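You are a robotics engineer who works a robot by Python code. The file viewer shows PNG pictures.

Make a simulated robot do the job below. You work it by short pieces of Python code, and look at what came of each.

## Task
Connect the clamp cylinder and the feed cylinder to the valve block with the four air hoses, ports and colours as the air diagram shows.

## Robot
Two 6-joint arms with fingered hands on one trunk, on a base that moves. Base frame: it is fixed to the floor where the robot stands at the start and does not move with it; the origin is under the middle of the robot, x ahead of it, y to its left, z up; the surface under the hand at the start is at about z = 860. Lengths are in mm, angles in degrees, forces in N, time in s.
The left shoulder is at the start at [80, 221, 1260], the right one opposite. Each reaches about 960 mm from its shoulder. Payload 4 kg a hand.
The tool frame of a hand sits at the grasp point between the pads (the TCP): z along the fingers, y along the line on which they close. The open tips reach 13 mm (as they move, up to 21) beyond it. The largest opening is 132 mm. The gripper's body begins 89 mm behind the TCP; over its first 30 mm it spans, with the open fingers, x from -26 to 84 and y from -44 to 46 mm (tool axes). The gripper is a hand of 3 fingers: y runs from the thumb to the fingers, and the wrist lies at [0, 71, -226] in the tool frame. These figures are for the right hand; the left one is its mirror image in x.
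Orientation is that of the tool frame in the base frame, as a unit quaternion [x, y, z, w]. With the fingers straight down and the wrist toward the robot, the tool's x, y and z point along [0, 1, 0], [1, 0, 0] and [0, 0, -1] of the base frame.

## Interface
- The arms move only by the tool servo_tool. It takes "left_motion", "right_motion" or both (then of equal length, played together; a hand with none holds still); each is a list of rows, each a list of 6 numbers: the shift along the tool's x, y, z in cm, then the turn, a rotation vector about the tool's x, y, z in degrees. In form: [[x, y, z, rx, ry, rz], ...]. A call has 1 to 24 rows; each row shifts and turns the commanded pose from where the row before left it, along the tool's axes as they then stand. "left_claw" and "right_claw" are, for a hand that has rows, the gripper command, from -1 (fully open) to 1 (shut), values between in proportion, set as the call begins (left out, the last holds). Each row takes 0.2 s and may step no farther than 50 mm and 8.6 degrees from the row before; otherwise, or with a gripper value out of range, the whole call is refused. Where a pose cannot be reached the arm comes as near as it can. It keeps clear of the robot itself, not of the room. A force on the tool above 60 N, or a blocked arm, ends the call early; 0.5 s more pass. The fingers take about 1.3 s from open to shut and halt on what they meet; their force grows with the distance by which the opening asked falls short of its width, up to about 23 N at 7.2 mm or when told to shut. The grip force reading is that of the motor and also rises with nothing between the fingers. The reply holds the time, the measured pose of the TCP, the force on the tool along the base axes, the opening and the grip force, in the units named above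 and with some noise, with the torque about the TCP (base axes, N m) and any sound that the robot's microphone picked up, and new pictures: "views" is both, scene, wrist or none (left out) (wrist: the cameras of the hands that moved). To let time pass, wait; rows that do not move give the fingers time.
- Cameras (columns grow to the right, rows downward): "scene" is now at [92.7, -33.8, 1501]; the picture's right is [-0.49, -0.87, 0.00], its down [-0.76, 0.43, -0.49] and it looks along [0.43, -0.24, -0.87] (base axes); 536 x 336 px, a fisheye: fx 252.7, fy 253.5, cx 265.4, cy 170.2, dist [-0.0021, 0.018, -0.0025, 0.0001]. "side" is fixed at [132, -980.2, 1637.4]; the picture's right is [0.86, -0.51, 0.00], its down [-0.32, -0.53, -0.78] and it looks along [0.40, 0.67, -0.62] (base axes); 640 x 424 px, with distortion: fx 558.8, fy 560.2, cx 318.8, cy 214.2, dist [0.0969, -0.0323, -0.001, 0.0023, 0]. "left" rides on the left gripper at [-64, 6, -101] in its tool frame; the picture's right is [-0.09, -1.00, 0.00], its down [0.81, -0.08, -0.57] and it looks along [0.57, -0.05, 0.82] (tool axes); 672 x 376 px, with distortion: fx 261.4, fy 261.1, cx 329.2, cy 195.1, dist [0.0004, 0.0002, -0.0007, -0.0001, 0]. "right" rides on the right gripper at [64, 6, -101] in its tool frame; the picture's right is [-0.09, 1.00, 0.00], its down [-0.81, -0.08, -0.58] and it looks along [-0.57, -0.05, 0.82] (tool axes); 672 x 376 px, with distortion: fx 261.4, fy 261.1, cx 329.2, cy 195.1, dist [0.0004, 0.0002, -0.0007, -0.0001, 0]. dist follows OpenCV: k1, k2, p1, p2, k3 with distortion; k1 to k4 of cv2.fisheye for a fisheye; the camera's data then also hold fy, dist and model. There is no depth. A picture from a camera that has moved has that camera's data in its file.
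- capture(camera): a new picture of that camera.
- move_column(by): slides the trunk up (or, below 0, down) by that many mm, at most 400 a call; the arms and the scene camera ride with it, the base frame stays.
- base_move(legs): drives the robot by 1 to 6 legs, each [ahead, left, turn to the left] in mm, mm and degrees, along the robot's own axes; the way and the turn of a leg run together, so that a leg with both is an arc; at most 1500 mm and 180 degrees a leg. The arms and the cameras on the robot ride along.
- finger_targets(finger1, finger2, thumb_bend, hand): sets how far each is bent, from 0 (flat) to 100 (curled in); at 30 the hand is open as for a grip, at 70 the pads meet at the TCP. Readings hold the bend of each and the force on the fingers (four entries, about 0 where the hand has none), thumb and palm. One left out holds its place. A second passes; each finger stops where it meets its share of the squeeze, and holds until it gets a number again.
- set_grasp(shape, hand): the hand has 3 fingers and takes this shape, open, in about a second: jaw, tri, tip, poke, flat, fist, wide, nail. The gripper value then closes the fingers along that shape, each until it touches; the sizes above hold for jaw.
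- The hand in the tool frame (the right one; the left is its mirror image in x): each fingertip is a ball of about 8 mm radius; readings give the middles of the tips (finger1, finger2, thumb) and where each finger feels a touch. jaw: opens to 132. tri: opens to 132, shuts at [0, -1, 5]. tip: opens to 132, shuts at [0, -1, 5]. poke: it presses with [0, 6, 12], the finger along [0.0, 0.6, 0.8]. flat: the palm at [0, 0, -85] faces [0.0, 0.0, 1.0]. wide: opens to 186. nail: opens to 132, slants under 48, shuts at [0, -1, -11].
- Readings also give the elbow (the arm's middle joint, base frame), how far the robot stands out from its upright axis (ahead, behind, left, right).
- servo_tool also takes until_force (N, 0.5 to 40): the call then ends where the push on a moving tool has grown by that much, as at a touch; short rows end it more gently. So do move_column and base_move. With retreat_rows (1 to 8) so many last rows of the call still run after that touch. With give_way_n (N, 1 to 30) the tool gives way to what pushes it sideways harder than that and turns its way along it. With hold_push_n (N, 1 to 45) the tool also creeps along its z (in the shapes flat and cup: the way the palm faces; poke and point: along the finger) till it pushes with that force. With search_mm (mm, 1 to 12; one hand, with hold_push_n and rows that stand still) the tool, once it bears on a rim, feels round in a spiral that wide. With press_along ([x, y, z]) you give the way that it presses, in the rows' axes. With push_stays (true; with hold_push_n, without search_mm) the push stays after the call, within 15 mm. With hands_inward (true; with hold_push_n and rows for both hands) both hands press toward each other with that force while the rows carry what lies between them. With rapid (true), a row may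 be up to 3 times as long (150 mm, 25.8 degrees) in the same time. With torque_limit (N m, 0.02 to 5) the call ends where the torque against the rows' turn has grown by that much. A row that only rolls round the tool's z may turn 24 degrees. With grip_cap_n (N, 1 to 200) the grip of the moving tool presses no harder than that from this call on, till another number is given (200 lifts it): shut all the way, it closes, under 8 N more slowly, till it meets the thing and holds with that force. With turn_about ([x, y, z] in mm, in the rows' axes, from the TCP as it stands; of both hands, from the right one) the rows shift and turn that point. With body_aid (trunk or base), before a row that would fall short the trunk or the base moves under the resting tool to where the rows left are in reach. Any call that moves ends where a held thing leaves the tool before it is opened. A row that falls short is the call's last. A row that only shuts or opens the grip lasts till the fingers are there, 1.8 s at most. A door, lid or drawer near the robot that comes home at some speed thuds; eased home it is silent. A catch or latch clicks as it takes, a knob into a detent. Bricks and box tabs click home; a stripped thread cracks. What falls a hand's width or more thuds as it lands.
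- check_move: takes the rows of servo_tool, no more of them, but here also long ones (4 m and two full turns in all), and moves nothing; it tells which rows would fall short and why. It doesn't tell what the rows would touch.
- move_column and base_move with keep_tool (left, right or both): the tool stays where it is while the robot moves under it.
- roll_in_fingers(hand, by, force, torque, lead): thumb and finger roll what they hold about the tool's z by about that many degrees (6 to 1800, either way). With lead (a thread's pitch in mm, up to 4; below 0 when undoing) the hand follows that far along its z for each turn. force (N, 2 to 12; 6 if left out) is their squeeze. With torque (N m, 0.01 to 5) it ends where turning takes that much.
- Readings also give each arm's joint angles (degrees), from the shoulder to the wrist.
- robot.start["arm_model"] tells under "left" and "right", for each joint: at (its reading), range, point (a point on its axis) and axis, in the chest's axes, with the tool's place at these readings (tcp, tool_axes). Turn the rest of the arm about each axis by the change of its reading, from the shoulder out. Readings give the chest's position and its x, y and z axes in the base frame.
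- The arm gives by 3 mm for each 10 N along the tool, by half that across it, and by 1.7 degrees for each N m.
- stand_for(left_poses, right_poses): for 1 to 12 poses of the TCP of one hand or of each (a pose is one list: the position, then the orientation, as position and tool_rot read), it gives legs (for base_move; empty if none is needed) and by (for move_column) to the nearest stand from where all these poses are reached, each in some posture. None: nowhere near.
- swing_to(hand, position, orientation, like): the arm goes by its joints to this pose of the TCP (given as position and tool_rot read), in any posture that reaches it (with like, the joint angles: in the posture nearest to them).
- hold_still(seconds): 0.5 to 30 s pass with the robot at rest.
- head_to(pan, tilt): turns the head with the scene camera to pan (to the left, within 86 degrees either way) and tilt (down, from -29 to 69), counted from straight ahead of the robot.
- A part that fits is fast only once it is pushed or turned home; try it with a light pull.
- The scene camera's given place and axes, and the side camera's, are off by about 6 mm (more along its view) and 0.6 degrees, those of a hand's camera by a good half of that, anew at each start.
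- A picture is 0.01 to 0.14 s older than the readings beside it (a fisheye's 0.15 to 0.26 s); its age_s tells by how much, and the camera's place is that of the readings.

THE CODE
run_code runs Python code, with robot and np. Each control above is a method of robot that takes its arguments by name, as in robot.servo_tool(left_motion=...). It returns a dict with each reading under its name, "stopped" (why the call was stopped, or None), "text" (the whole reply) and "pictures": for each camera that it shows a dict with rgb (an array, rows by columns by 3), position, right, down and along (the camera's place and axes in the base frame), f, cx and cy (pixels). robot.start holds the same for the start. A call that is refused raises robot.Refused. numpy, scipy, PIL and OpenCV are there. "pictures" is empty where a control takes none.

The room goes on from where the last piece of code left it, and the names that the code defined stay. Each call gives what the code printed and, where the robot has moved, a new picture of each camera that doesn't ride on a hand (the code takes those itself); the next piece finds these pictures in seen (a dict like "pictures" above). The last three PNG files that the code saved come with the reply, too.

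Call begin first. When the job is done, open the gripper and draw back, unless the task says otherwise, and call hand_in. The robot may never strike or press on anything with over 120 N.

Request:
begin()

```text
The code runs in /workdir/runs/start0.
clock: 0.0
left_position: [281.1, 427.8, 730.3]
left_tool_rot: [0.686, 0.685, 0.247, -0.005]
left_contact_force: [0.2, -0.3, -0.1]
left_moment: [0.01, 0.01, 0.03]
left_finger_gap: 131.5
left_grasp_force: 0.0
left_shape: jaw
left_bend: [30.0, 30.0, 30.0]
left_finger forces: [0.1, 0.0, 0.0, 0.0, 0.1, 0.1]
left_fingertips: [[-11.5, 74.3, 5.4], [12.0, 74.4, 5.3], [0.7, -74.8, 3.7]]
left_joint angles: [33.2, -23.0, 0.0, 128.0, -28.3, -110.6, -34.9]
left_elbow: [-15.2, 162.1, 901.4]
right_position: [243.3, -237.7, 1317.0]
right_tool_rot: [0.707, 0.707, -0.001, -0.001]
right_contact_force: [0.4, 0.0, -0.2]
right_moment: [-0.02, -0.05, 0.01]
right_finger_gap: 132.2
right_grasp_force: 0.0
right_shape: jaw
right_bend: [30.0, 30.0, 30.0]
right_finger forces: [0.0, 0.0, 0.0, 0.0, 0.1, 0.0]
right_fingertips: [[11.4, 73.6, 4.5], [-12.2, 74.0, 5.2], [-0.2, -75.4, 3.9]]
right_joint angles: [4.2, 79.6, 0.0, 131.3, 2.8, 109.2, -2.3]
right_elbow: [456.5, -246.6, 1229.8]
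trunk travel left (down, up): [-513.0, 327.0]
robot x, y, heading: [0.4, -3.2, 0.2]
stands out: [530.0, 290.0, 447.0, 301.0]
chest position: [2.2, -0.7, 1259.6]
chest axes: [[1.0, 0.0, -0.0018], [0.0, 1.0, 0.0], [0.0018, 0.0, 1.0]]
head pan, tilt: [-29.3, 60.6]
at 0 s; pictures: scene, side
```

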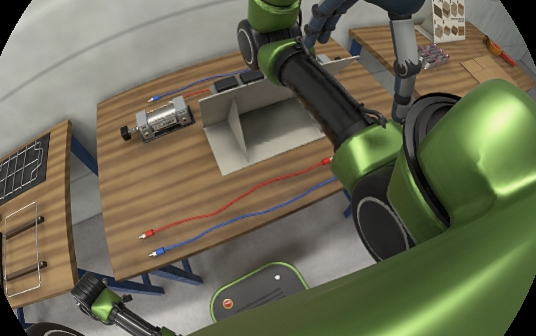

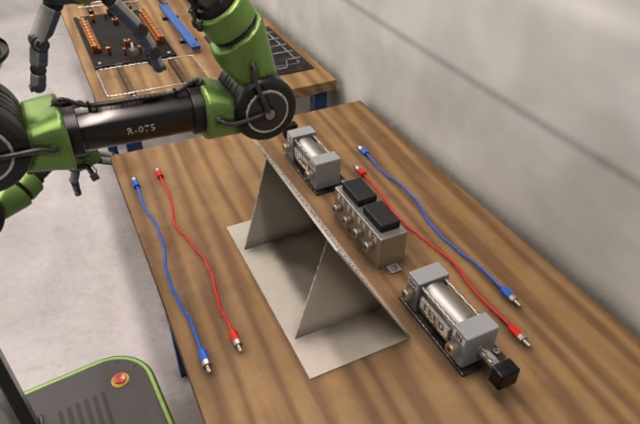

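```python
import numpy as np, cv2
from PIL import Image
print(robot.start.keys())
print(robot.start['text'])
print(robot.start['arm_model'])
for k,p in robot.start['pictures'].items():
    print(k,{a:b for a,b in p.items() if a!='rgb'})
    Image.fromarray(p['rgb']).resize((p['rgb'].shape[1]*3,p['rgb'].shape[0]*3),Image.LANCZOS).save(k+'.png')
```

```text
dict_keys(['stopped', 'text', 'clock', 'left_position', 'left_tool_rot', 'left_contact_force', 'left_moment', 'left_finger_gap', 'left_grasp_force', 'left_shape', 'left_bend', 'left_finger forces', 'left_fingertips', 'left_joint angles', 'left_elbow', 'right_position', 'right_tool_rot', 'right_contact_force', 'right_moment', 'right_finger_gap', 'right_grasp_force', 'right_shape', 'right_bend', 'right_finger forces', 'right_fingertips', 'right_joint angles', 'right_elbow', 'trunk travel left (down, up)', 'robot x, y, heading', 'stands out', 'chest position', 'chest axes', 'head pan, tilt', 'pictures', 'arm_model'])
clock: 0.0
left_position: [281.1, 427.8, 730.3]
left_tool_rot: [0.686, 0.685, 0.247, -0.005]
left_contact_force: [0.2, -0.3, -0.1]
left_moment: [0.01, 0.01, 0.03]
left_finger_gap: 131.5
left_grasp_force: 0.0
left_shape: jaw
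left_bend: [30.0, 30.0, 30.0]
left_finger forces: [0.1, 0.0, 0.0, 0.0, 0.1, 0.1]
left_fingertips: [[-11.5, 74.3, 5.4], [12.0, 74.4, 5.3], [0.7, -74.8, 3.7]]
left_joint angles: [33.2, -23.0, 0.0, 128.0, -28.3, -110.6, -34.9]
left_elbow: [-15.2, 162.1, 901.4]
right_position: [243.3, -237.7, 1317.0]
right_tool_rot: [0.707, 0.707, -0.001, -0.001]
right_contact_force: [0.4, 0.0, -0.2]
right_moment: [-0.02, -0.05, 0.01]
right_finger_gap: 132.2
right_grasp_force: 0.0
right_shape: jaw
right_bend: [30.0, 30.0, 30.0]
right_finger forces: [0.0, 0.0, 0.0, 0.0, 0.1, 0.0]
right_fingertips: [[11.4, 73.6, 4.5], [-12.2, 74.0, 5.2], [-0.2, -75.4, 3.9]]
right_joint angles: [4.2, 79.6, 0.0, 131.3, 2.8, 109.2, -2.3]
right_elbow: [456.5, -246.6, 1229.8]
trunk travel left (down, up): [-513.0, 327.0]
robot x, y, heading: [0.4, -3.2, 0.2]
stands out: [530.0, 290.0, 447.0, 301.0]
chest position: [2.2, -0.7, 1259.6]
chest axes: [[1.0, 0.0, -0.0018], [0.0, 1.0, 0.0], [0.0018, 0.0, 1.0]]
head pan, tilt: [-29.3, 60.6]
{'left': {'at': [33.17, -22.96, 0.0, 127.99, -28.29, -110.57, -34.88], 'range': [[-107.0, 107.0], [-66.0, 124.0], [0.0, 0.0], [2.0, 147.0], [-164.0, 164.0], [-115.0, 115.0], [-172.0, 172.0]], 'point': [[77.6, 220.9, 103.9], [77.8, 220.9, 0.3], [41.2, 196.9, -103.4], [-14.8, 159.9, -360.0], [81.9, 223.2, -368.1], [269.9, 346.1, -307.5], [245.6, 367.2, -369.6]], 'axis': [[-0.0018, 0.0, 1.0], [0.5471, -0.837, 0.001], [0.0, 0.0, 0.0], [0.5471, -0.837, 0.001], [-0.808, -0.5284, -0.2606], [0.5854, -0.6698, -0.4567], [0.3464, -0.3027, 0.8879]], 'slides': [False, False, False, False, False, False, False], 'tcp': [279.3, 427.9, -529.1], 'tool_axes': [[-0.0612, 0.9372, 0.3433], [0.9397, -0.0619, 0.3363], [0.3364, 0.3432, -0.877]]}, 'right': {'at': [4.17, 79.64, 0.0, 131.29, 2.84, 109.17, -2.27],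 'range': [[-107.0, 107.0], [-66.0, 124.0], [0.0, 0.0], [2.0, 147.0], [-164.0, 164.0], [-115.0, 115.0], [-172.0, 172.0]], 'point': [[77.6, -220.8, 103.9], [77.8, -220.8, 0.3], [188.2, -228.8, -19.8], [452.5, -248.1, -29.2], [428.7, -246.4, 84.1], [309.2, -237.7, 283.4], [264.3, -237.7, 229.7]], 'axis': [[0.0018, 0.0, -1.0], [-0.0727, -0.9974, -0.0001], [0.0, 0.0, 0.0], [-0.0727, -0.9974, -0.0001], [-0.5141, 0.0374, 0.8569], [-0.0303, -0.9992, 0.0254], [-0.6409, -0.0001, -0.7676]], 'slides': [False, False, False, False, False, False, False], 'tcp': [239.0, -237.7, 57.7], 'tool_axes': [[-0.0001, 1.0, 0.0], [1.0, 0.0001, 0.0024], [0.0024, 0.0, -1.0]]}}
scene {'position': array([  92.7,  -33.8, 1501. ]), 'right': array([-4.896e-01, -8.719e-01,  8.000e-04]), 'down': array([-0.7605,  0.4266, -0.4896]), 'along': array([ 0.4266, -0.2404, -0.8719]), 'f': 252.7, 'cx': 265.4, 'cy': 170.2, 'fy': 253.5, 'dist': array([-0.0021,  0.018 , -0.0025,  0.0001]), 'model': 'fisheye', 'age_s': 0.21}
right {'position': array([ 249.6, -173.3, 1416.9]), 'right': array([ 0.9957, -0.0924, -0.0023]), 'down': array([-0.0743, -0.8148,  0.575 ]), 'along': array([-0.055 , -0.5723, -0.8182]), 'f': 261.4, 'cx': 329.2, 'cy': 195.1, 'fy': 261.1, 'dist': array([ 0.0004,  0.0002, -0.0007, -0.0001,  0.    ]), 'model': 'radial', 'age_s': 0.042}
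left {'position': array([257.9, 332.6, 797.8]), 'right': array([-0.9314, -0.0243, -0.3631]), 'down': array([-0.3114,  0.5697,  0.7607]), 'along': array([ 0.1884,  0.8216, -0.5381]), 'f': 261.4, 'cx': 329.2, 'cy': 195.1, 'fy': 261.1, 'dist': array([ 0.0004,  0.0002, -0.0007, -0.0001,  0.    ]), 'model': 'radial', 'age_s': 0.017}
side {'position': array([ 132. , -980.2, 1637.4]), 'right': array([ 0.859, -0.512,  0.   ]), 'down': array([-0.3187, -0.5347, -0.7826]), 'along': array([ 0.4007,  0.6722, -0.6225]), 'f': 558.8, 'cx': 318.8, 'cy': 214.2, 'fy': 560.2, 'dist': array([ 0.0969, -0.0323, -0.001 ,  0.0023,  0.    ]), 'model': 'radial', 'age_s': 0.064}
at 0 s; pictures: scene.png, side.png
```

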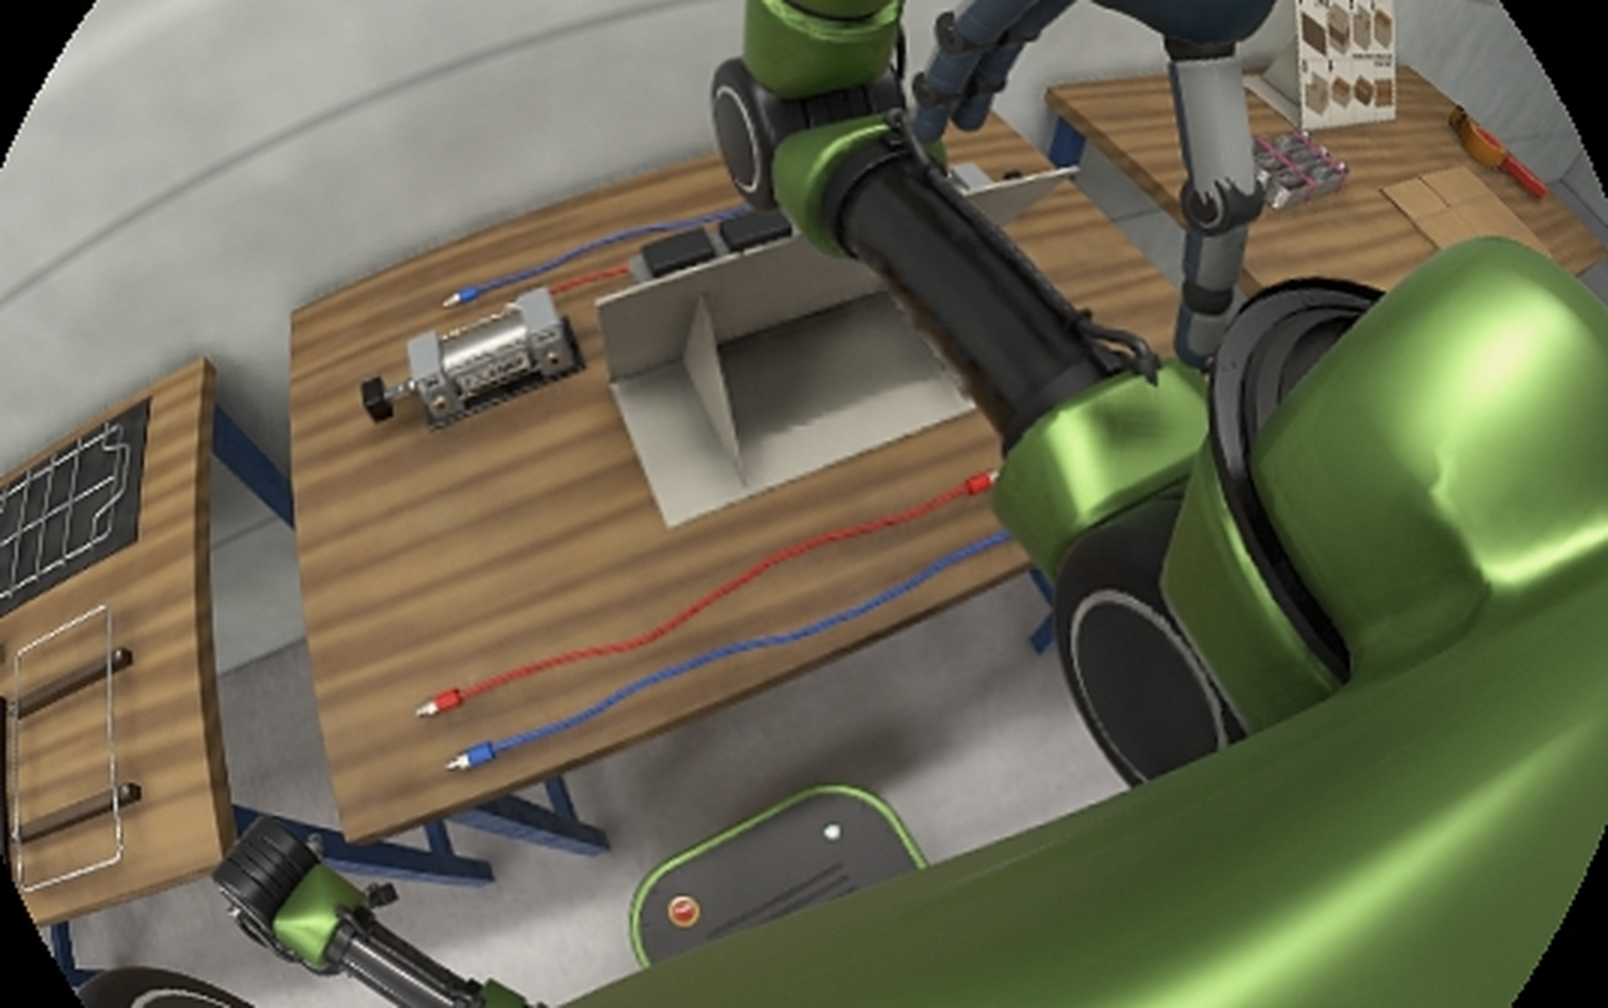

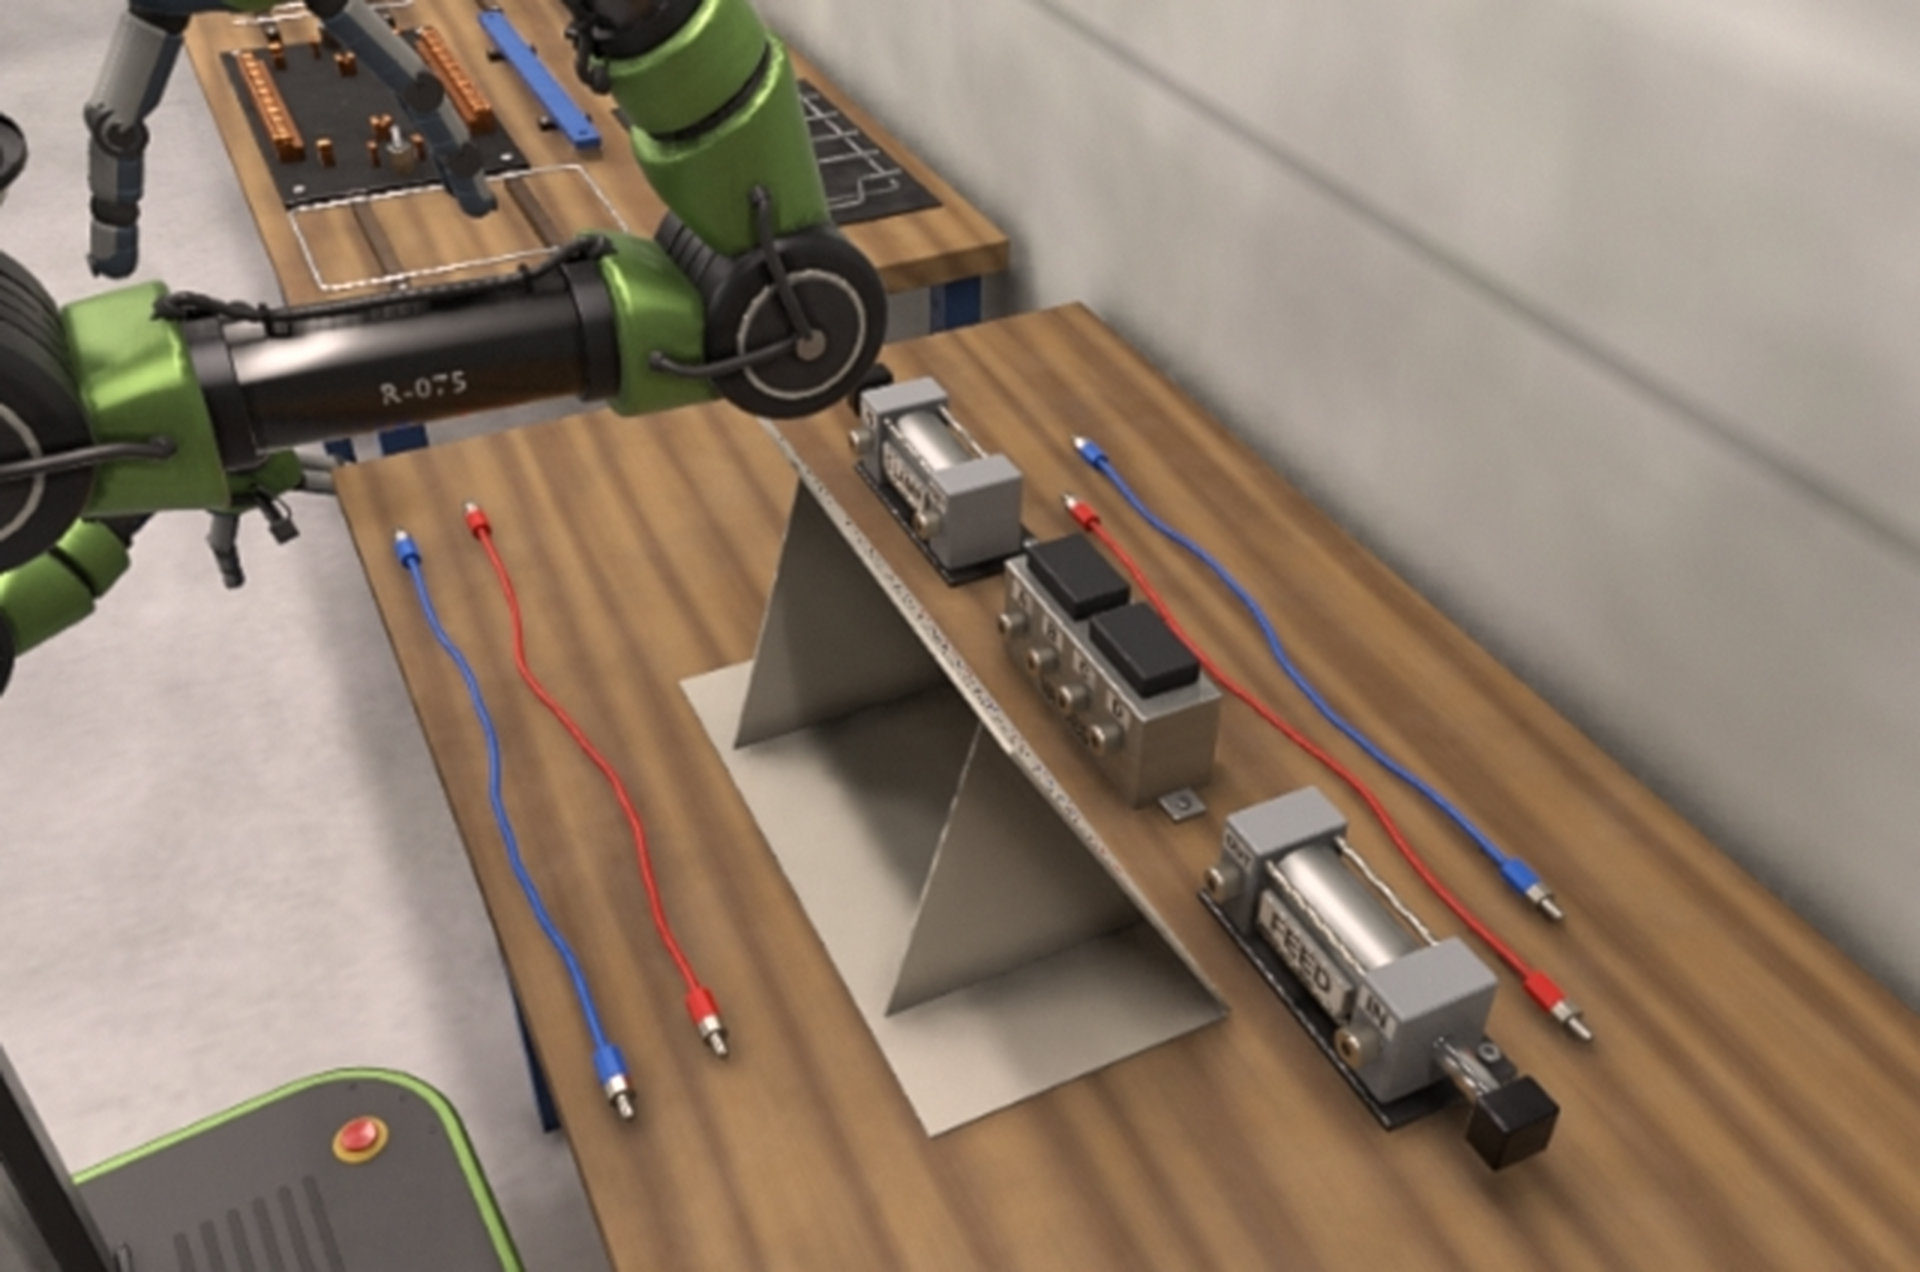

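```python
from scipy.spatial.transform import Rotation as R
import time, os
def Kof(p): return np.array([[p['f'],0,p['cx']],[0,p.get('fy',p['f']),p['cy']],[0,0,1.]])
def Rof(p): return np.array([p['right'],p['down'],p['along']]).T
def ray(p,uv):
    uv=np.array(uv,float).reshape(-1,1,2)
    if p.get('model')=='fisheye': n=cv2.fisheye.undistortPoints(uv,Kof(p),np.array(p['dist'],float))
    else: n=cv2.undistortPoints(uv,Kof(p),np.array(p['dist'],float))
    n=n.reshape(-1,2); d=np.c_[n,np.ones(len(n))]@Rof(p).T
    d/=np.linalg.norm(d,axis=1)[:,None]
    return d[0] if len(d)==1 else d
def onplane(p,uv,val=860,ax=2):
    d=ray(p,uv); o=np.array(p['position'])
    if d.ndim==1: return o+d*(val-o[ax])/d[ax]
    return o+d*((val-o[ax])/d[:,ax])[:,None]
def proj(p,X):
    X=np.array(X,float).reshape(-1,3); c=(X-p['position'])@Rof(p)
    if p.get('model')=='fisheye': u=cv2.fisheye.projectPoints(c.reshape(-1,1,3),np.zeros(3),np.zeros(3),Kof(p),np.array(p['dist'],float))[0]
    else: u=cv2.projectPoints(c.reshape(-1,1,3),np.zeros(3),np.zeros(3),Kof(p),np.array(p['dist'],float))[0]
    u=u.reshape(-1,2); return u[0] if len(u)==1 else u
def tri(obs):
    A=np.zeros((3,3));b=np.zeros(3);L=[]
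    for p,uv in obs:
        d=ray(p,uv);M=np.eye(3)-np.outer(d,d);A+=M;b+=M@p['position'];L.append((M,p['position']))
    X=np.linalg.solve(A,b)
    return X,[float(np.linalg.norm(M@(X-o))) for M,o in L]
def show(p,name,box=None,s=3,marks=None):
    im=Image.fromarray(p['rgb'])
    x0=y0=0
    if box: im=im.crop(box); x0,y0=box[:2]
    im=im.resize((int(im.width*s),int(im.height*s)),Image.BICUBIC)
    a=np.array(im)
    if marks is not None:
        for u in np.array(marks).reshape(-1,2):
            cv2.drawMarker(a,(int(round((u[0]-x0+.5)*s-.5)),int(round((u[1]-y0+.5)*s-.5))),(0,255,0),cv2.MARKER_CROSS,12,1)
    Image.fromarray(a).save(name+'.png')
np.set_printoptions(precision=1,suppress=True,linewidth=160)
P0=robot.start['pictures']
sd=P0['side'];sc=P0['scene']
pts={'table near-left':((333,466),(345,843)),'table far-left':((1080,302),(293,312)),'stand back-left':((682,683),(670,526)),
'blue1 L':((405,548),(480,755)),'red1 L':((476,521),(445,700)),'blue2 L':((1091,452),(466,295)),'clampIN':((858,440),(440,405)),'clampOUT':((926,522),(553,357)),'stand topL':((757,418),(597,301))}
for k,(a,b) in pts.items():
    a=(np.array(a)+.5)/3-.5;b=(np.array(b)+.5)/3-.5
    print(k,tri([(sd,a),(sc,b)]),onplane(sd,a),onplane(sc,b))
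for k,a,z in [('stand backR',(931,1135),860),('stand frontR',(1228,1015),860),('blue1 R',(610,1062),868),('red1 R',(703,1005),868),('blue2 R',(1519,876),868),('red2 R',(1545,992),868),('red2 L',(1083,513),868),('valve cornerR',(1133,806),860),('valve cornerRb',(1213,778),860),('feed base',(1390,1128),860),('feed baseL',(1200,895),860),('A',(1010,624),900),('B',(1038,659),900),('C',(1068,697),900),('D',(1101,737),900),('feedOUT',(1217,881),900),('feedIN',(1350,1047),900)]:
    print(k,onplane(sd,(np.array(a)+.5)/3-.5,z))
show(P0['right'],'right',s=2);show(P0['left'],'left',s=2)
```

```text
table near-left (array([299. , 309.7, 877. ]), [1.801034813016687, 1.8010348130166918]) [300.9 337.1 860. ] [306.6 319.6 860. ]
table far-left (array([1004.8,  245.6,  877.3]), [6.186535888072981, 6.186535888073181]) [1015.3  264.1  860. ] [1041.3  256.8  860. ]
stand back-left (array([437.1, -94. , 876.9]), [5.355618294117542, 5.355618294117504]) [438.1 -78.1 860. ] [452.7 -95.3 860. ]
blue1 L (array([314.2, 148.8, 888. ]), [3.566955420440557, 3.5669554204404728]) [317.3 188.5 860. ] [328.3 157.9 860. ]
red1 L (array([374.5, 162.5, 885.5]), [5.028621867925794, 5.028621867925883]) [377.4 197.2 860. ] [391.9 171.9 860. ]
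blue2 L (array([853.2,   3.5, 885.4]), [6.771218741141939, 6.771218741141784]) [868.1  28.6 860. ] [895.7   6.5 860. ]
clampIN (array([665.5,  68.4, 919.4]), [4.311545960920431, 4.311545960920567]) [703.9 149.6 860. ] [730.6  80.1 860. ]
clampOUT (array([655.3, -61.9, 920.8]), [5.846915485364624, 5.846915485364839]) [692.    9.5 860. ] [723.2 -64.1 860. ]
stand topL (array([ 513.3, -104. , 1087.3]), [16.605529136336898, 16.6055291363369]) [643.8 228.2 860. ] [ 781.6 -141.4  860. ]
stand backR [ 401.5 -499.8  860. ]
stand frontR [ 590.3 -517.4  860. ]
blue1 R [ 268.9 -371.5  868. ]
red1 R [ 329.4 -361.6  868. ]
blue2 R [ 808.1 -526.6  868. ]
red2 R [ 753.2 -600.1  868. ]
red2 L [802.6 -55.2 868. ]
valve cornerR [ 644.  -348.5  860. ]
valve cornerRb [ 706.1 -353.9  860. ]
feed base [ 618.1 -621.4  860. ]
feed baseL [ 633.6 -434.5  860. ]
A [ 650.6 -183.9  900. ]
B [ 646.2 -227.5  900. ]
C [ 641.4 -272.3  900. ]
D [ 637.5 -317.2  900. ]
feedOUT [ 623.4 -458.7  900. ]
feedIN [ 609.8 -591.   900. ]
at 0 s; pictures: right.png, left.png
```

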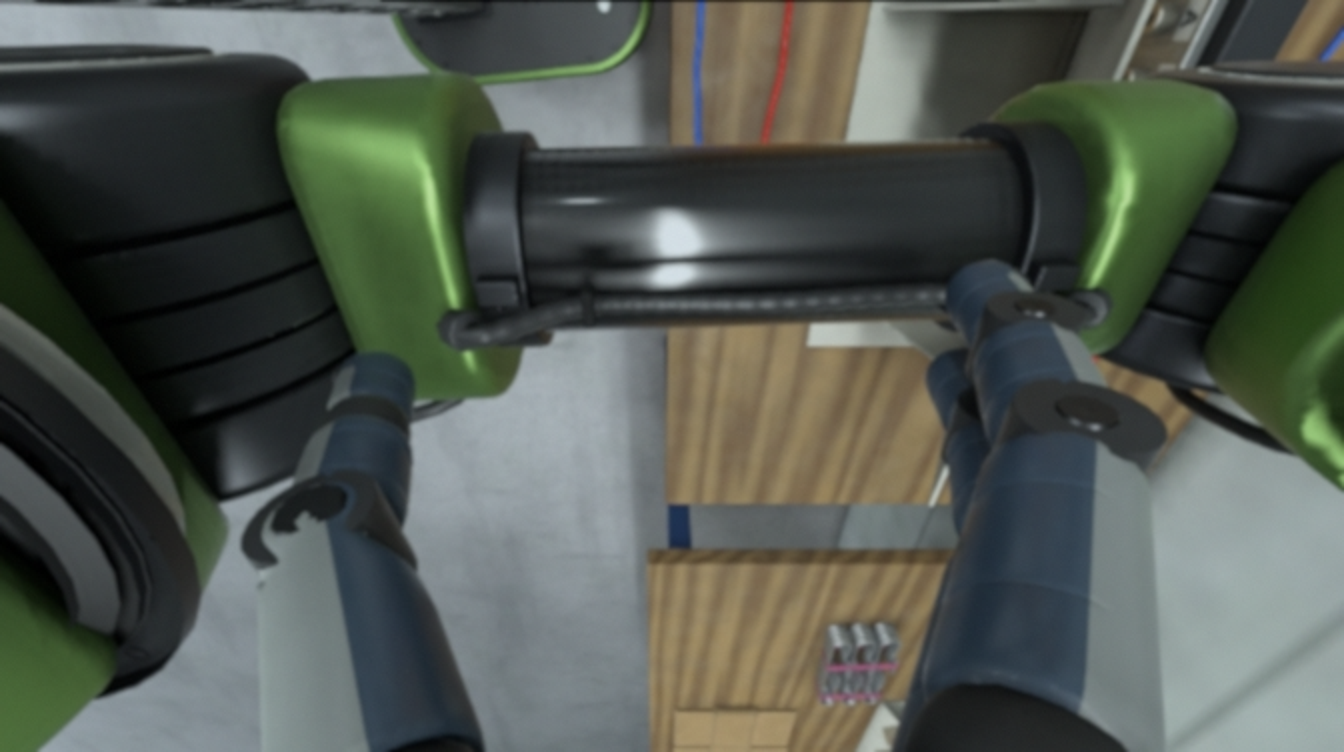

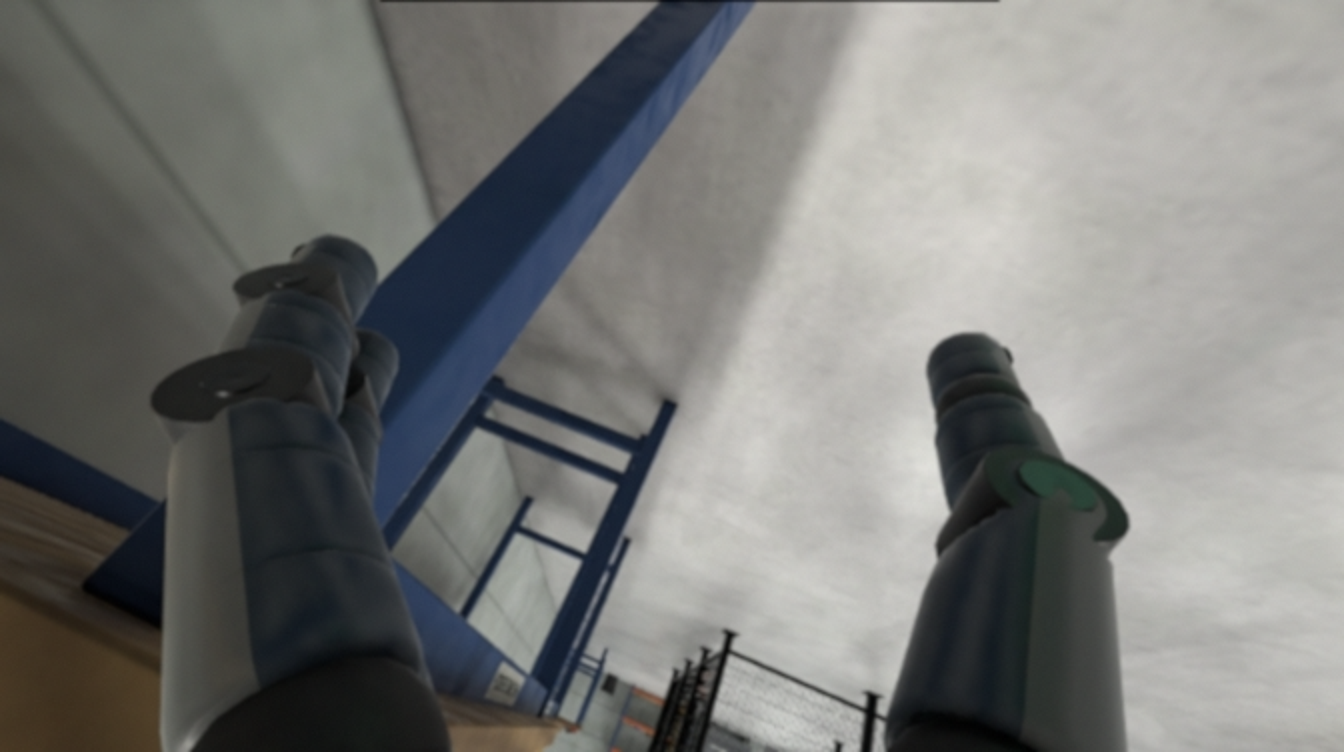

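```python
AM=robot.start['arm_model']
def fk(h,q,chest=None,axes=None):
    m=AM[h]; T=np.eye(4); pts=[]
    for i in range(7):
        p=np.array(m['point'][i]); a=np.array(m['axis'][i])
        pts.append(T[:3,:3]@p+T[:3,3])
        if i==2: continue
        a=a/np.linalg.norm(a)
        Rm=R.from_rotvec(a*np.radians(q[i]-m['at'][i])).as_matrix()
        Ti=np.eye(4);Ti[:3,:3]=Rm;Ti[:3,3]=p-Rm@p
        T=T@Ti
    tcp=T[:3,:3]@np.array(m['tcp'])+T[:3,3]
    Rt=T[:3,:3]@R.from_matrix(np.array(m['tool_axes']).T).as_matrix()
    pts=np.array(pts)
    if chest is not None:
        A=np.array(axes).T
        return A@tcp+chest,A@Rt,pts@A.T+chest
    return tcp,Rt,pts
S=robot.start
for h in ('left','right'):
    t,Rt,pts=fk(h,S[h+'_joint angles'],np.array(S['chest position']),S['chest axes'])
    print(t,R.from_matrix(Rt).as_quat()*1000,pts)
for a in [(225,868),(207,358),(35,925)]:
    print(onplane(sc,(np.array(a)+.5)/3-.5,860),onplane(sc,(np.array(a)+.5)/3-.5,900))
for a in [(1007,240),(287,305),(183,30)]:
    print(onplane(sd,(np.array(a)+.5)/3-.5,860),onplane(sd,(np.array(a)+.5)/3-.5,900))
print(tri([(sc,np.array((207,358))/3),(sd,np.array((1007,240))/3)]))
r=robot.head_to(pan=25,tilt=55); show(r['pictures']['scene'],'a',s=3)
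print(r['text'])
```

```text
[280.  427.1 729.8] [685.3 685.1 246.9  -3.3] [[  80.   220.2 1363.4]
 [  80.   220.2 1259.8]
 [  43.2  196.1 1156.2]
 [ -13.4  159.   899.7]
 [  83.2  222.4  891.4]
 [ 271.3  345.4  951.5]
 [ 246.8  366.4  889.5]]
[ 241.4 -238.3 1316.7] [707.3 706.9   0.5  -0. ] [[  80.  -221.5 1363.4]
 [  80.  -221.5 1259.8]
 [ 190.3 -229.6 1239.4]
 [ 454.6 -249.  1229.3]
 [ 431.1 -247.3 1342.7]
 [ 312.  -238.5 1542.3]
 [ 267.  -238.5 1488.6]]
[333.  469.4 860. ] [318. 438. 900.]
[1047.3  411.4  860. ] [987.8 383.7 900. ]
[362.1 799.8 860. ] [345.3 747.8 900. ]
[1027.4  420.   860. ] [981.4 347.9 900. ]
[340.5 649.2 860. ] [329.8 565.3 900. ]
[ 418.3 1485.5  860. ] [ 403.6 1358.6  900. ]
(array([1015.1,  396.5,  875. ]), [3.570582640943343, 3.5705826409435724])
clock: 1.6
left_position: [280.8, 428.1, 730.5]
left_tool_rot: [0.686, 0.685, 0.247, -0.005]
left_contact_force: [0.7, -0.1, 0.2]
left_moment: [-0.04, -0.03, 0.02]
left_finger_gap: 131.5
left_grasp_force: 0.1
left_shape: jaw
left_bend: [30.0, 30.0, 30.0]
left_finger forces: [0.0, 0.0, 0.0, 0.1, 0.1, 0.0]
left_fingertips: [[-11.5, 74.3, 5.4], [12.0, 74.4, 5.3], [0.7, -74.8, 3.7]]
left_joint angles: [33.2, -22.9, 0.0, 128.0, -28.3, -110.6, -35.0]
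left_elbow: [-15.2, 162.1, 901.4]
right_position: [243.4, -237.4, 1317.2]
right_tool_rot: [0.707, 0.707, -0.001, -0.001]
right_contact_force: [0.3, -0.2, 0.2]
right_moment: [0.01, -0.01, -0.02]
right_finger_gap: 132.2
right_grasp_force: 0.1
right_shape: jaw
right_bend: [30.0, 30.0, 30.0]
right_finger forces: [0.0, 0.0, 0.0, 0.0, 0.0, 0.0]
right_fingertips: [[11.4, 73.6, 4.5], [-12.2, 74.0, 5.2], [-0.2, -75.4, 3.9]]
right_joint angles: [4.1, 79.6, 0.0, 131.2, 2.8, 109.2, -2.2]
right_elbow: [456.5, -246.6, 1229.8]
trunk travel left (down, up): [-513.0, 327.0]
robot x, y, heading: [0.4, -3.2, 0.2]
stands out: [529.0, 290.0, 447.0, 300.0]
chest position: [2.2, -0.7, 1259.6]
chest axes: [[1.0, 0.0, -0.0018], [0.0, 1.0, 0.0], [0.0018, 0.0, 1.0]]
head pan, tilt: [24.9, 55.0]
at 2 s; pictures: scene, side, a.png
```

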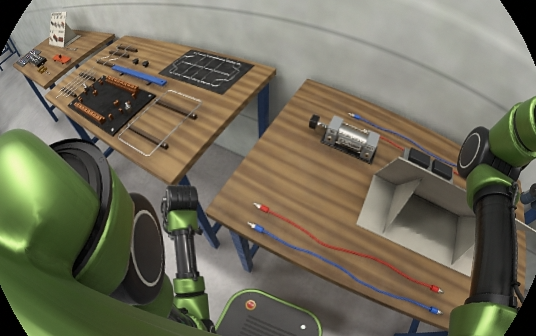

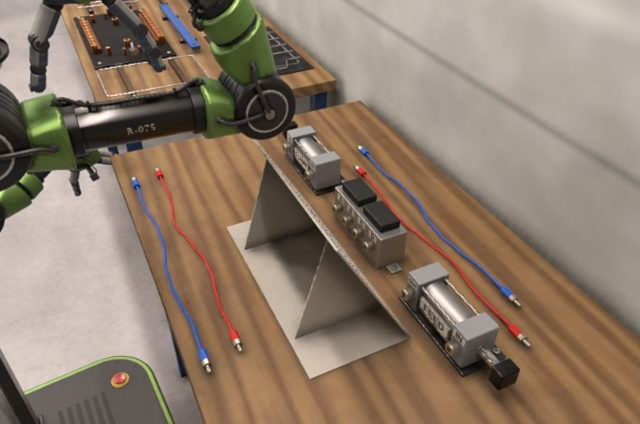

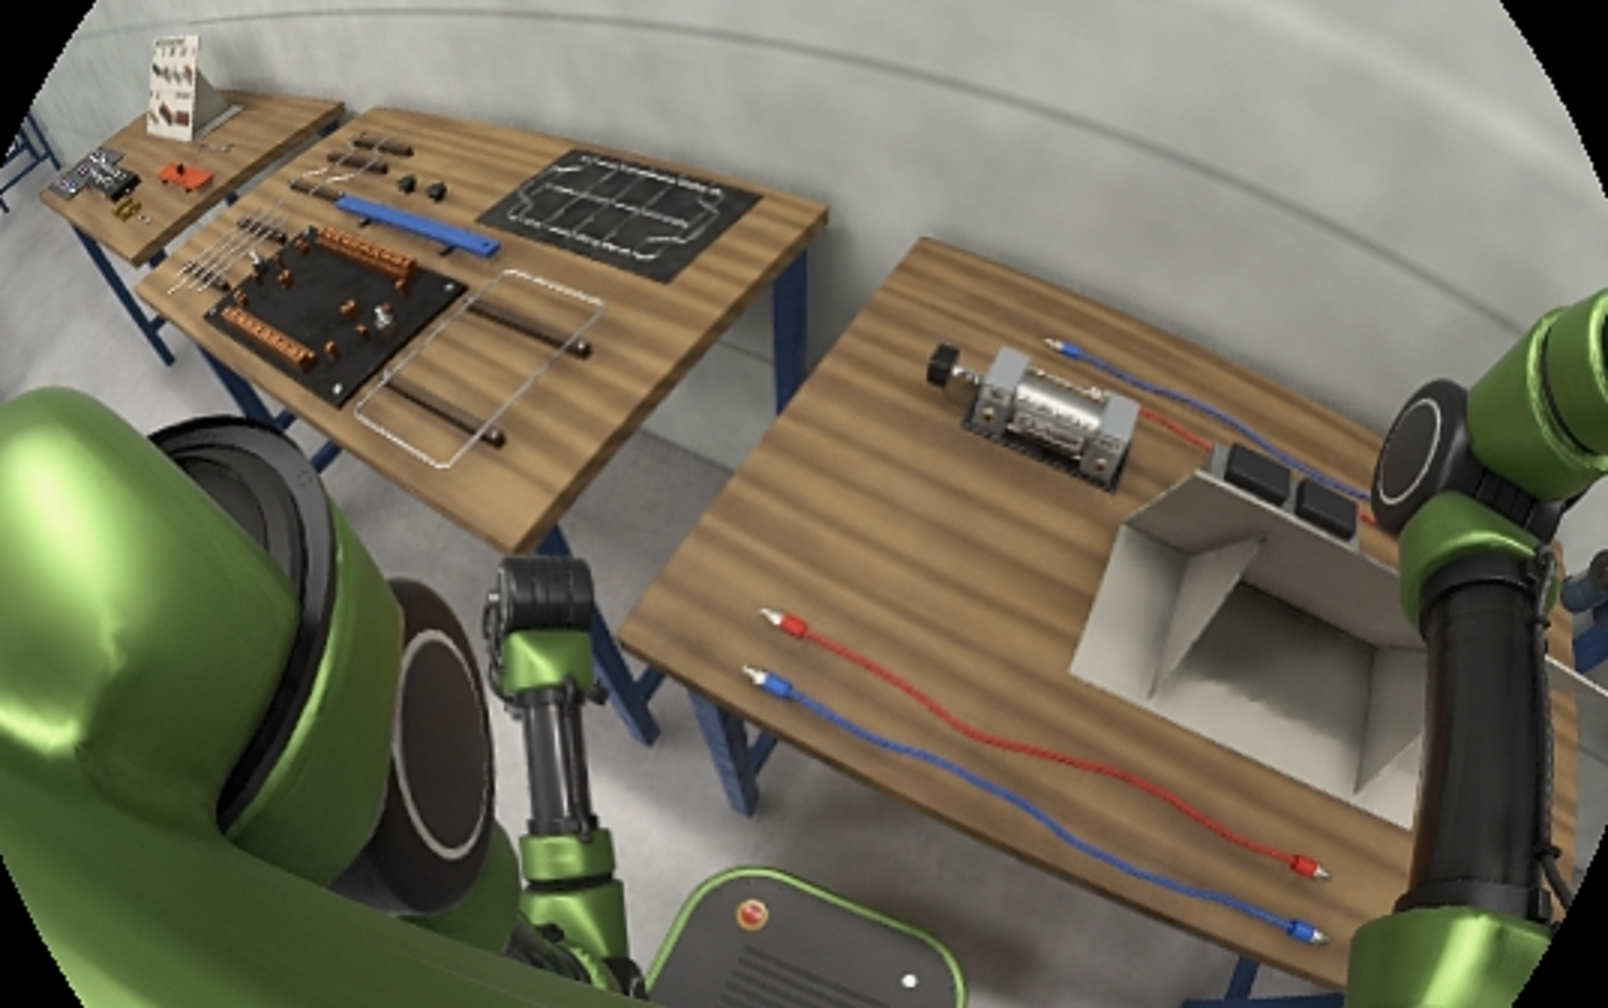

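```python
ST=dict(r)
def upd(r):
    global ST
    for k,v in r.items():
        if k!='pictures': ST[k]=v
    return r
def pose(h): return np.array(ST[h+'_position'],float),R.from_quat(ST[h+'_tool_rot'])
def brief(h='right'):
    print('t',ST['clock'],h,'pos',np.array(ST[h+'_position']),'q',np.array(ST[h+'_joint angles']),'F',np.array(ST[h+'_contact_force']),'M',ST[h+'_moment'],'gap',ST[h+'_finger_gap'],'gf',ST[h+'_grasp_force'],'stop',ST.get('stopped'))
def mkrows(p0,R0,p1,R1,step=30,dstep=7,n=None):
    rv=(R0.inv()*R1).as_rotvec()
    if n is None: n=max(1,int(np.ceil(np.linalg.norm(p1-p0)/step)),int(np.ceil(np.degrees(np.linalg.norm(rv))/dstep)))
    rows=[]
    for i in range(n):
        Ri=R0*R.from_rotvec(rv*i/n)
        d=Ri.inv().apply((p1-p0)/n)
        rows.append([float(x) for x in np.r_[d/10,np.degrees(rv/n)]])
    return rows
def goto(h,p=None,Rt=None,step=30,dstep=7,d=None,claw=None,quiet=False,**kw):
    p0,R0=pose(h)
    if d is not None: p=p0+np.array(d,float)
    p=p0 if p is None else np.array(p,float); Rt=R0 if Rt is None else Rt
    rows=mkrows(p0,R0,p,Rt,step,dstep)
    for i in range(0,len(rows),24):
        a={h+'_motion':rows[i:i+24]}
        if claw is not None: a[h+'_claw']=claw
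        r=upd(robot.servo_tool(**a,**kw))
        if r['stopped']: break
    if not quiet:
        brief(h)
        ex=[l for l in r['text'].split('\n') if not l.startswith(('left_','right_','clock','trunk travel','robot x','stands out','chest ','head pan'))]
        if ex: print('  >>',ex)
    return r
def chk(h,p,Rt=None):
    p0,R0=pose(h); Rt=R0 if Rt is None else Rt
    r=robot.check_move(**{h+'_motion':mkrows(p0,R0,np.array(p,float),Rt,n=10)})
    print(r['text']); return r
def cap(c):
    r=robot.capture(camera=c); return r['pictures'][c]
chk('left',[190,420,740])
```

```text
left hand would fall short: row 2, 3, 4, 5, 6, 7, 8, 9, 10 (row 2: the arm would meet the robot's body; short by 9.0 mm and 0.0 degrees; the last pose is in reach with the trunk moved by 300.0 mm; with body_aid the robot looks for a place from which the rows are in reach)
left fingertips at the last pose, as now bent (base frame): [[262.0, 406.0, 756.0], [261.0, 428.0, 764.0], [121.0, 426.0, 711.0]]
at 2 s; pictures: scene, side
```

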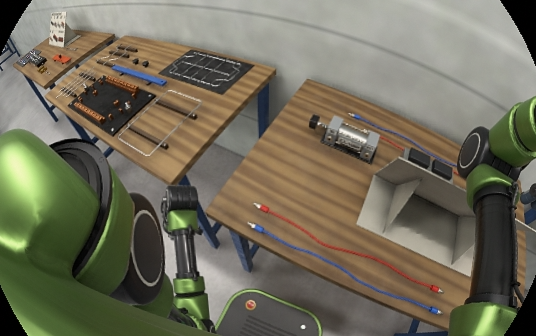

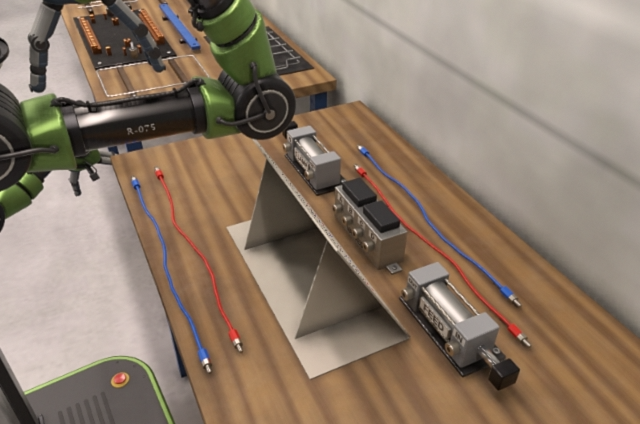

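```python
r=upd(robot.base_move(legs=[[-100,0,0]])); print(r['stopped'],r['robot x, y, heading']); brief('left')
if not r['stopped']:
    r=upd(robot.move_column(by=320,until_force=10)); print(r['text'])
r=upd(robot.head_to(pan=-10,tilt=55)); show(r['pictures']['scene'],'a',s=3)
```

```text
None [-100.5, 0.6, -0.2]
t 3.7 left pos [181.7 427.1 728.8] q [  33.1  -22.9    0.   128.   -28.3 -110.6  -34.9] F [-0.1  0.2 -0.8] M [0.03, 0.01, 0.01] gap 131.5 gf 0.0 stop None
clock: 24.3
left_position: [181.7, 426.4, 1051.3]
left_tool_rot: [0.686, 0.684, 0.247, -0.004]
left_contact_force: [-0.3, 0.2, -0.2]
left_moment: [0.02, 0.0, 0.0]
left_finger_gap: 131.5
left_grasp_force: 0.1
left_shape: jaw
left_bend: [30.0, 30.0, 30.0]
left_finger forces: [0.0, 0.0, 0.0, 0.0, 0.0, 0.0]
left_fingertips: [[-11.5, 74.3, 5.4], [12.0, 74.4, 5.3], [0.7, -74.8, 3.7]]
left_joint angles: [33.1, -22.9, 0.0, 128.1, -28.4, -110.8, -34.9]
left_elbow: [-115.0, 161.0, 1220.9]
right_position: [142.4, -237.5, 1636.5]
right_tool_rot: [0.708, 0.707, -0.001, -0.001]
right_contact_force: [0.4, 0.1, 0.7]
right_moment: [0.0, 0.02, 0.02]
right_finger_gap: 132.2
right_grasp_force: 0.0
right_shape: jaw
right_bend: [30.0, 30.0, 30.0]
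right_finger forces: [0.0, 0.0, 0.0, 0.1, 0.0, 0.0]
right_fingertips: [[11.4, 73.6, 4.5], [-12.2, 74.0, 5.2], [-0.2, -75.4, 3.9]]
right_joint angles: [4.2, 79.8, 0.0, 131.2, 2.8, 109.1, -2.3]
right_elbow: [352.3, -250.6, 1549.6]
trunk travel left (down, up): [-833.0, 7.0]
robot x, y, heading: [-100.5, 0.6, -0.2]
stands out: [530.0, 290.0, 447.0, 301.0]
chest position: [-98.4, 0.3, 1580.2]
chest axes: [[1.0, -0.0019, -0.0018], [0.0019, 1.0, -0.0001], [0.0018, 0.0, 1.0]]
head pan, tilt: [24.9, 55.0]
at 26 s; pictures: scene, side, a.png
```

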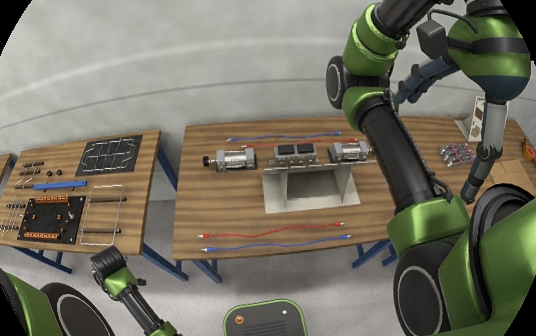

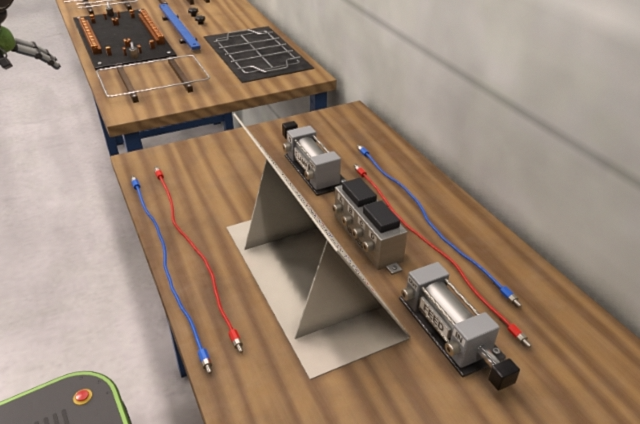

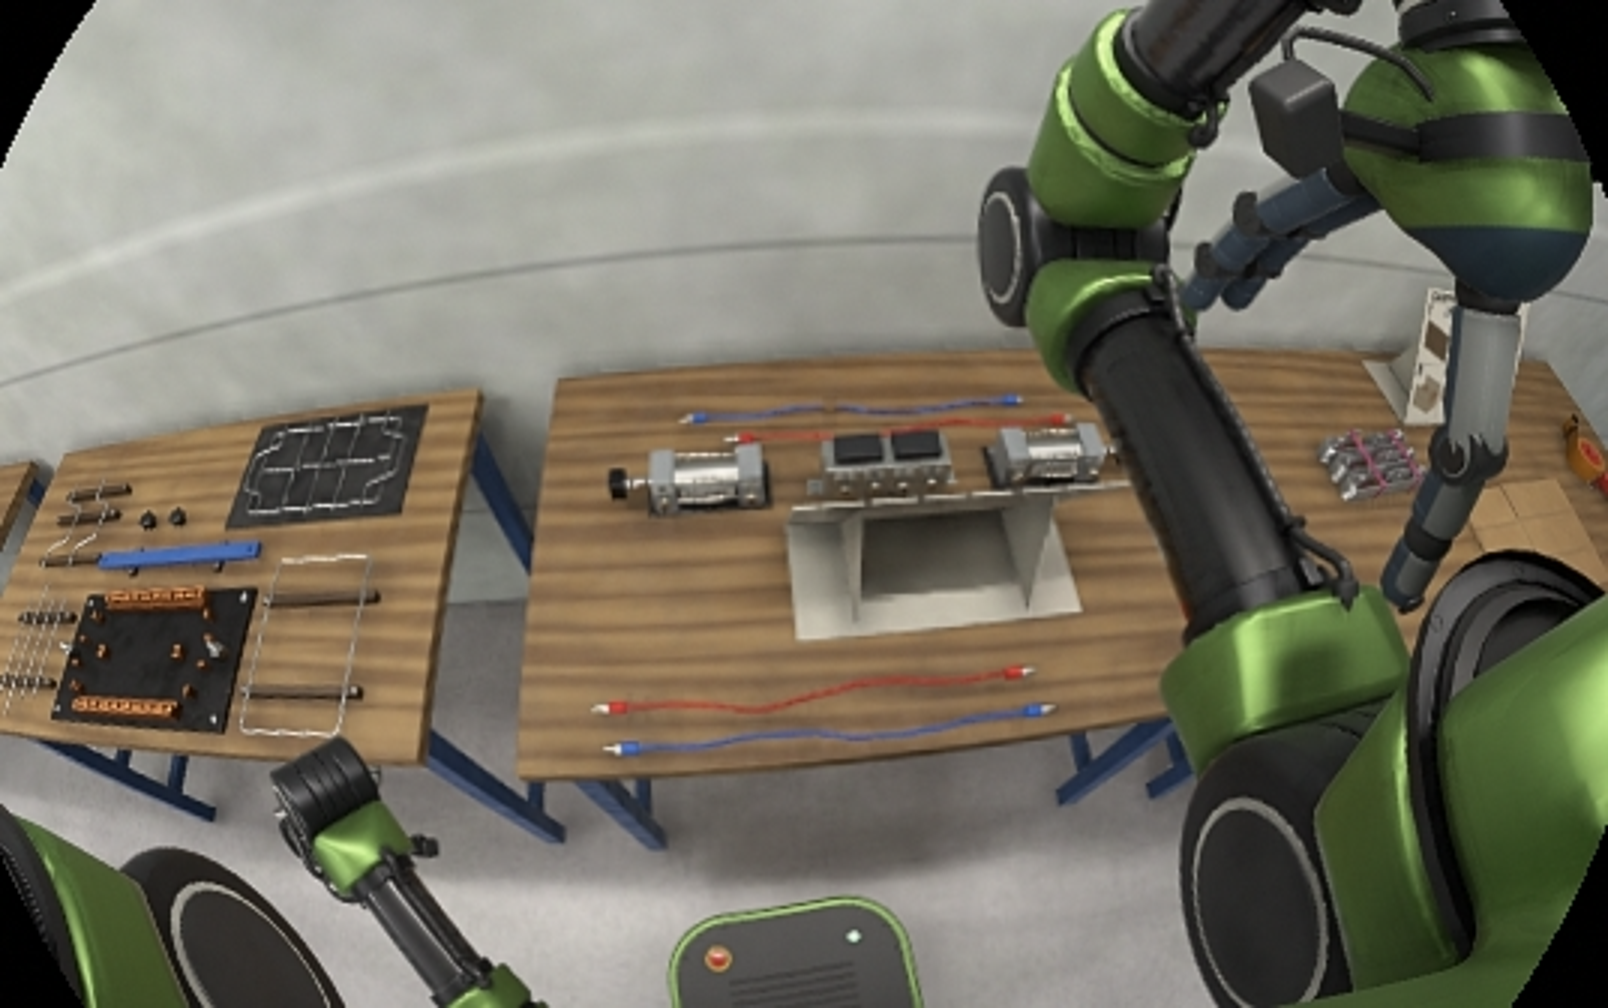

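```python
from scipy.optimize import least_squares
IDX=[0,1,3,4,5,6]
def chest_at(x,y,hd,z):
    Rm=R.from_euler('z',hd,degrees=True).as_matrix()
    return np.array([x,y,z])+Rm@np.array([2,0,0]),Rm.T
def chest_now(): return np.array(ST['chest position']),np.array(ST['chest axes'])
def ik(h,p,Rt,ch=None,q0=None,n=12,seed=0):
    ch=ch or chest_now(); rg=np.array(AM[h]['range'])[IDX]; rs=np.random.RandomState(seed); sols=[]
    Rm=Rt.as_matrix()
    def full(x):
        q=np.zeros(7);q[IDX]=x;return q
    def f(x):
        t,Rr,_=fk(h,full(x),*ch); return np.r_[t-p,200*R.from_matrix(Rr@Rm.T).as_rotvec()]
    starts=[np.clip(np.array(q0)[IDX],rg[:,0]+.01,rg[:,1]-.01)] if q0 is not None else [rs.uniform(rg[:,0],rg[:,1]) for _ in range(n)]
    for x0 in starts:
        s=least_squares(f,x0,bounds=(rg[:,0],rg[:,1]),max_nfev=60)
        if np.linalg.norm(s.fun)<1.5 and not any(np.abs(full(s.x)-o).max()<3 for o in sols): sols.append(full(s.x))
    return sols
def Rtool(x,z):
    z=np.array(z,float);z/=np.linalg.norm(z);x=np.array(x,float);x-=z*(x@z);x/=np.linalg.norm(x)
    return R.from_matrix(np.c_[x,np.cross(z,x),z])
def ikp(h,p,Rt,ch=None,**k):
    s=ik(h,np.array(p,float),Rt,ch,**k)
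    for q in s:
        pts=fk(h,q,*(ch or chest_now()))[2]; print('   q',q,'elbow',pts[3],'wrist',pts[5])
    if not s: print('   none')
    return s
ch=chest_at(150,-150,-5.5,1580)
for tilt in (0,15,30):
    a=np.radians(tilt)
    for p in ([760,-310,1100],[720,-310,1150]):
        print(tilt,p); ikp('right',p,Rtool([1,-0.1,0],[-np.sin(a),0,-np.cos(a)]),ch)
```

```text
0 [760, -310, 1100]
   q [ -5.2  27.3   0.   79.1  40.4 -99.2 104.8] elbow [ 414.4 -378.6 1264.8] wrist [ 753.  -380.4 1325.6]
   q [  -5.2   27.3    0.    79.1 -139.6   99.2  -75.2] elbow [ 414.3 -378.5 1264.8] wrist [ 752.9 -380.4 1325.6]
0 [720, -310, 1150]
   q [  -5.2   23.3    0.    94.1   42.2 -107.5  112.2] elbow [ 392.2 -378.5 1251.4] wrist [ 713.  -380.3 1375.6]
   q [  -5.2   23.3    0.    94.1 -137.9  107.5  -67.8] elbow [ 392.1 -378.5 1251.3] wrist [ 712.9 -380.4 1375.6]
15 [760, -310, 1100]
   q [  -5.2   37.6    0.    60.8   41.3 -104.3  109.6] elbow [ 467.6 -378.7 1306.9] wrist [ 811.4 -380.3 1319.8]
   q [  -5.2   37.6    0.    60.8 -138.7  104.3  -70.4] elbow [ 467.5 -378.7 1306.8] wrist [ 811.3 -380.3 1319.8]
15 [720, -310, 1150]
   q [  -5.2   31.8    0.    79.2   44.2 -113.6  118.6] elbow [ 438.7 -378.7 1282.1] wrist [ 771.4 -380.3 1369.8]
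   q [  -5.2   31.8    0.    79.2 -135.8  113.6  -61.4] elbow [ 438.6 -378.6 1282.1] wrist [ 771.3 -380.3 1369.8]
30 [760, -310, 1100]
   q [  -5.3   54.     0.    26.8 -139.3  102.   -71.6] elbow [ 534.1 -378.8 1390.9] wrist [ 865.7 -380.2 1299.4]
   q [  -5.3   54.     0.    26.7   40.6 -101.9  108.3] elbow [ 534.3 -378.8 1391.2] wrist [ 865.8 -380.2 1299.4]
30 [720, -310, 1150]
   none
at 26 s; pictures: none, as the robot has not moved
```

```python
Rv=Rtool([1,0,0],[0,0,-1])
r=robot.check_move(right_motion=mkrows(*pose('right'),np.array([400,-240,1500.]),pose('right')[1],n=5)+mkrows(np.array([400,-240,1500.]),pose('right')[1],np.array([480,-200,1250.]),Rv,n=12)); print(r['text'])
```

```text
right hand would fall short: row 1, 2, 3, 4, 5, 6, 7, 8, 9, 10, 11, 12, 13, 14, 15, 16, 17 (row 1: joint 5 at its end (1 is at the shoulder); short by 25.0 mm and 0.0 degrees; no clear posture reaches the last pose from here; it does with the base -71.0 mm ahead and -71.0 to the left; it does with the tool turned by [30.0, 0.0, 0.0] degrees about the base axes; with body_aid the robot looks for a place from which the rows are in reach)
right fingertips at the last pose, as now bent (base frame): [[491.0, -274.0, 1247.0], [467.0, -274.0, 1247.0], [479.0, -125.0, 1248.0]]
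at 26 s; pictures: scene, side
```

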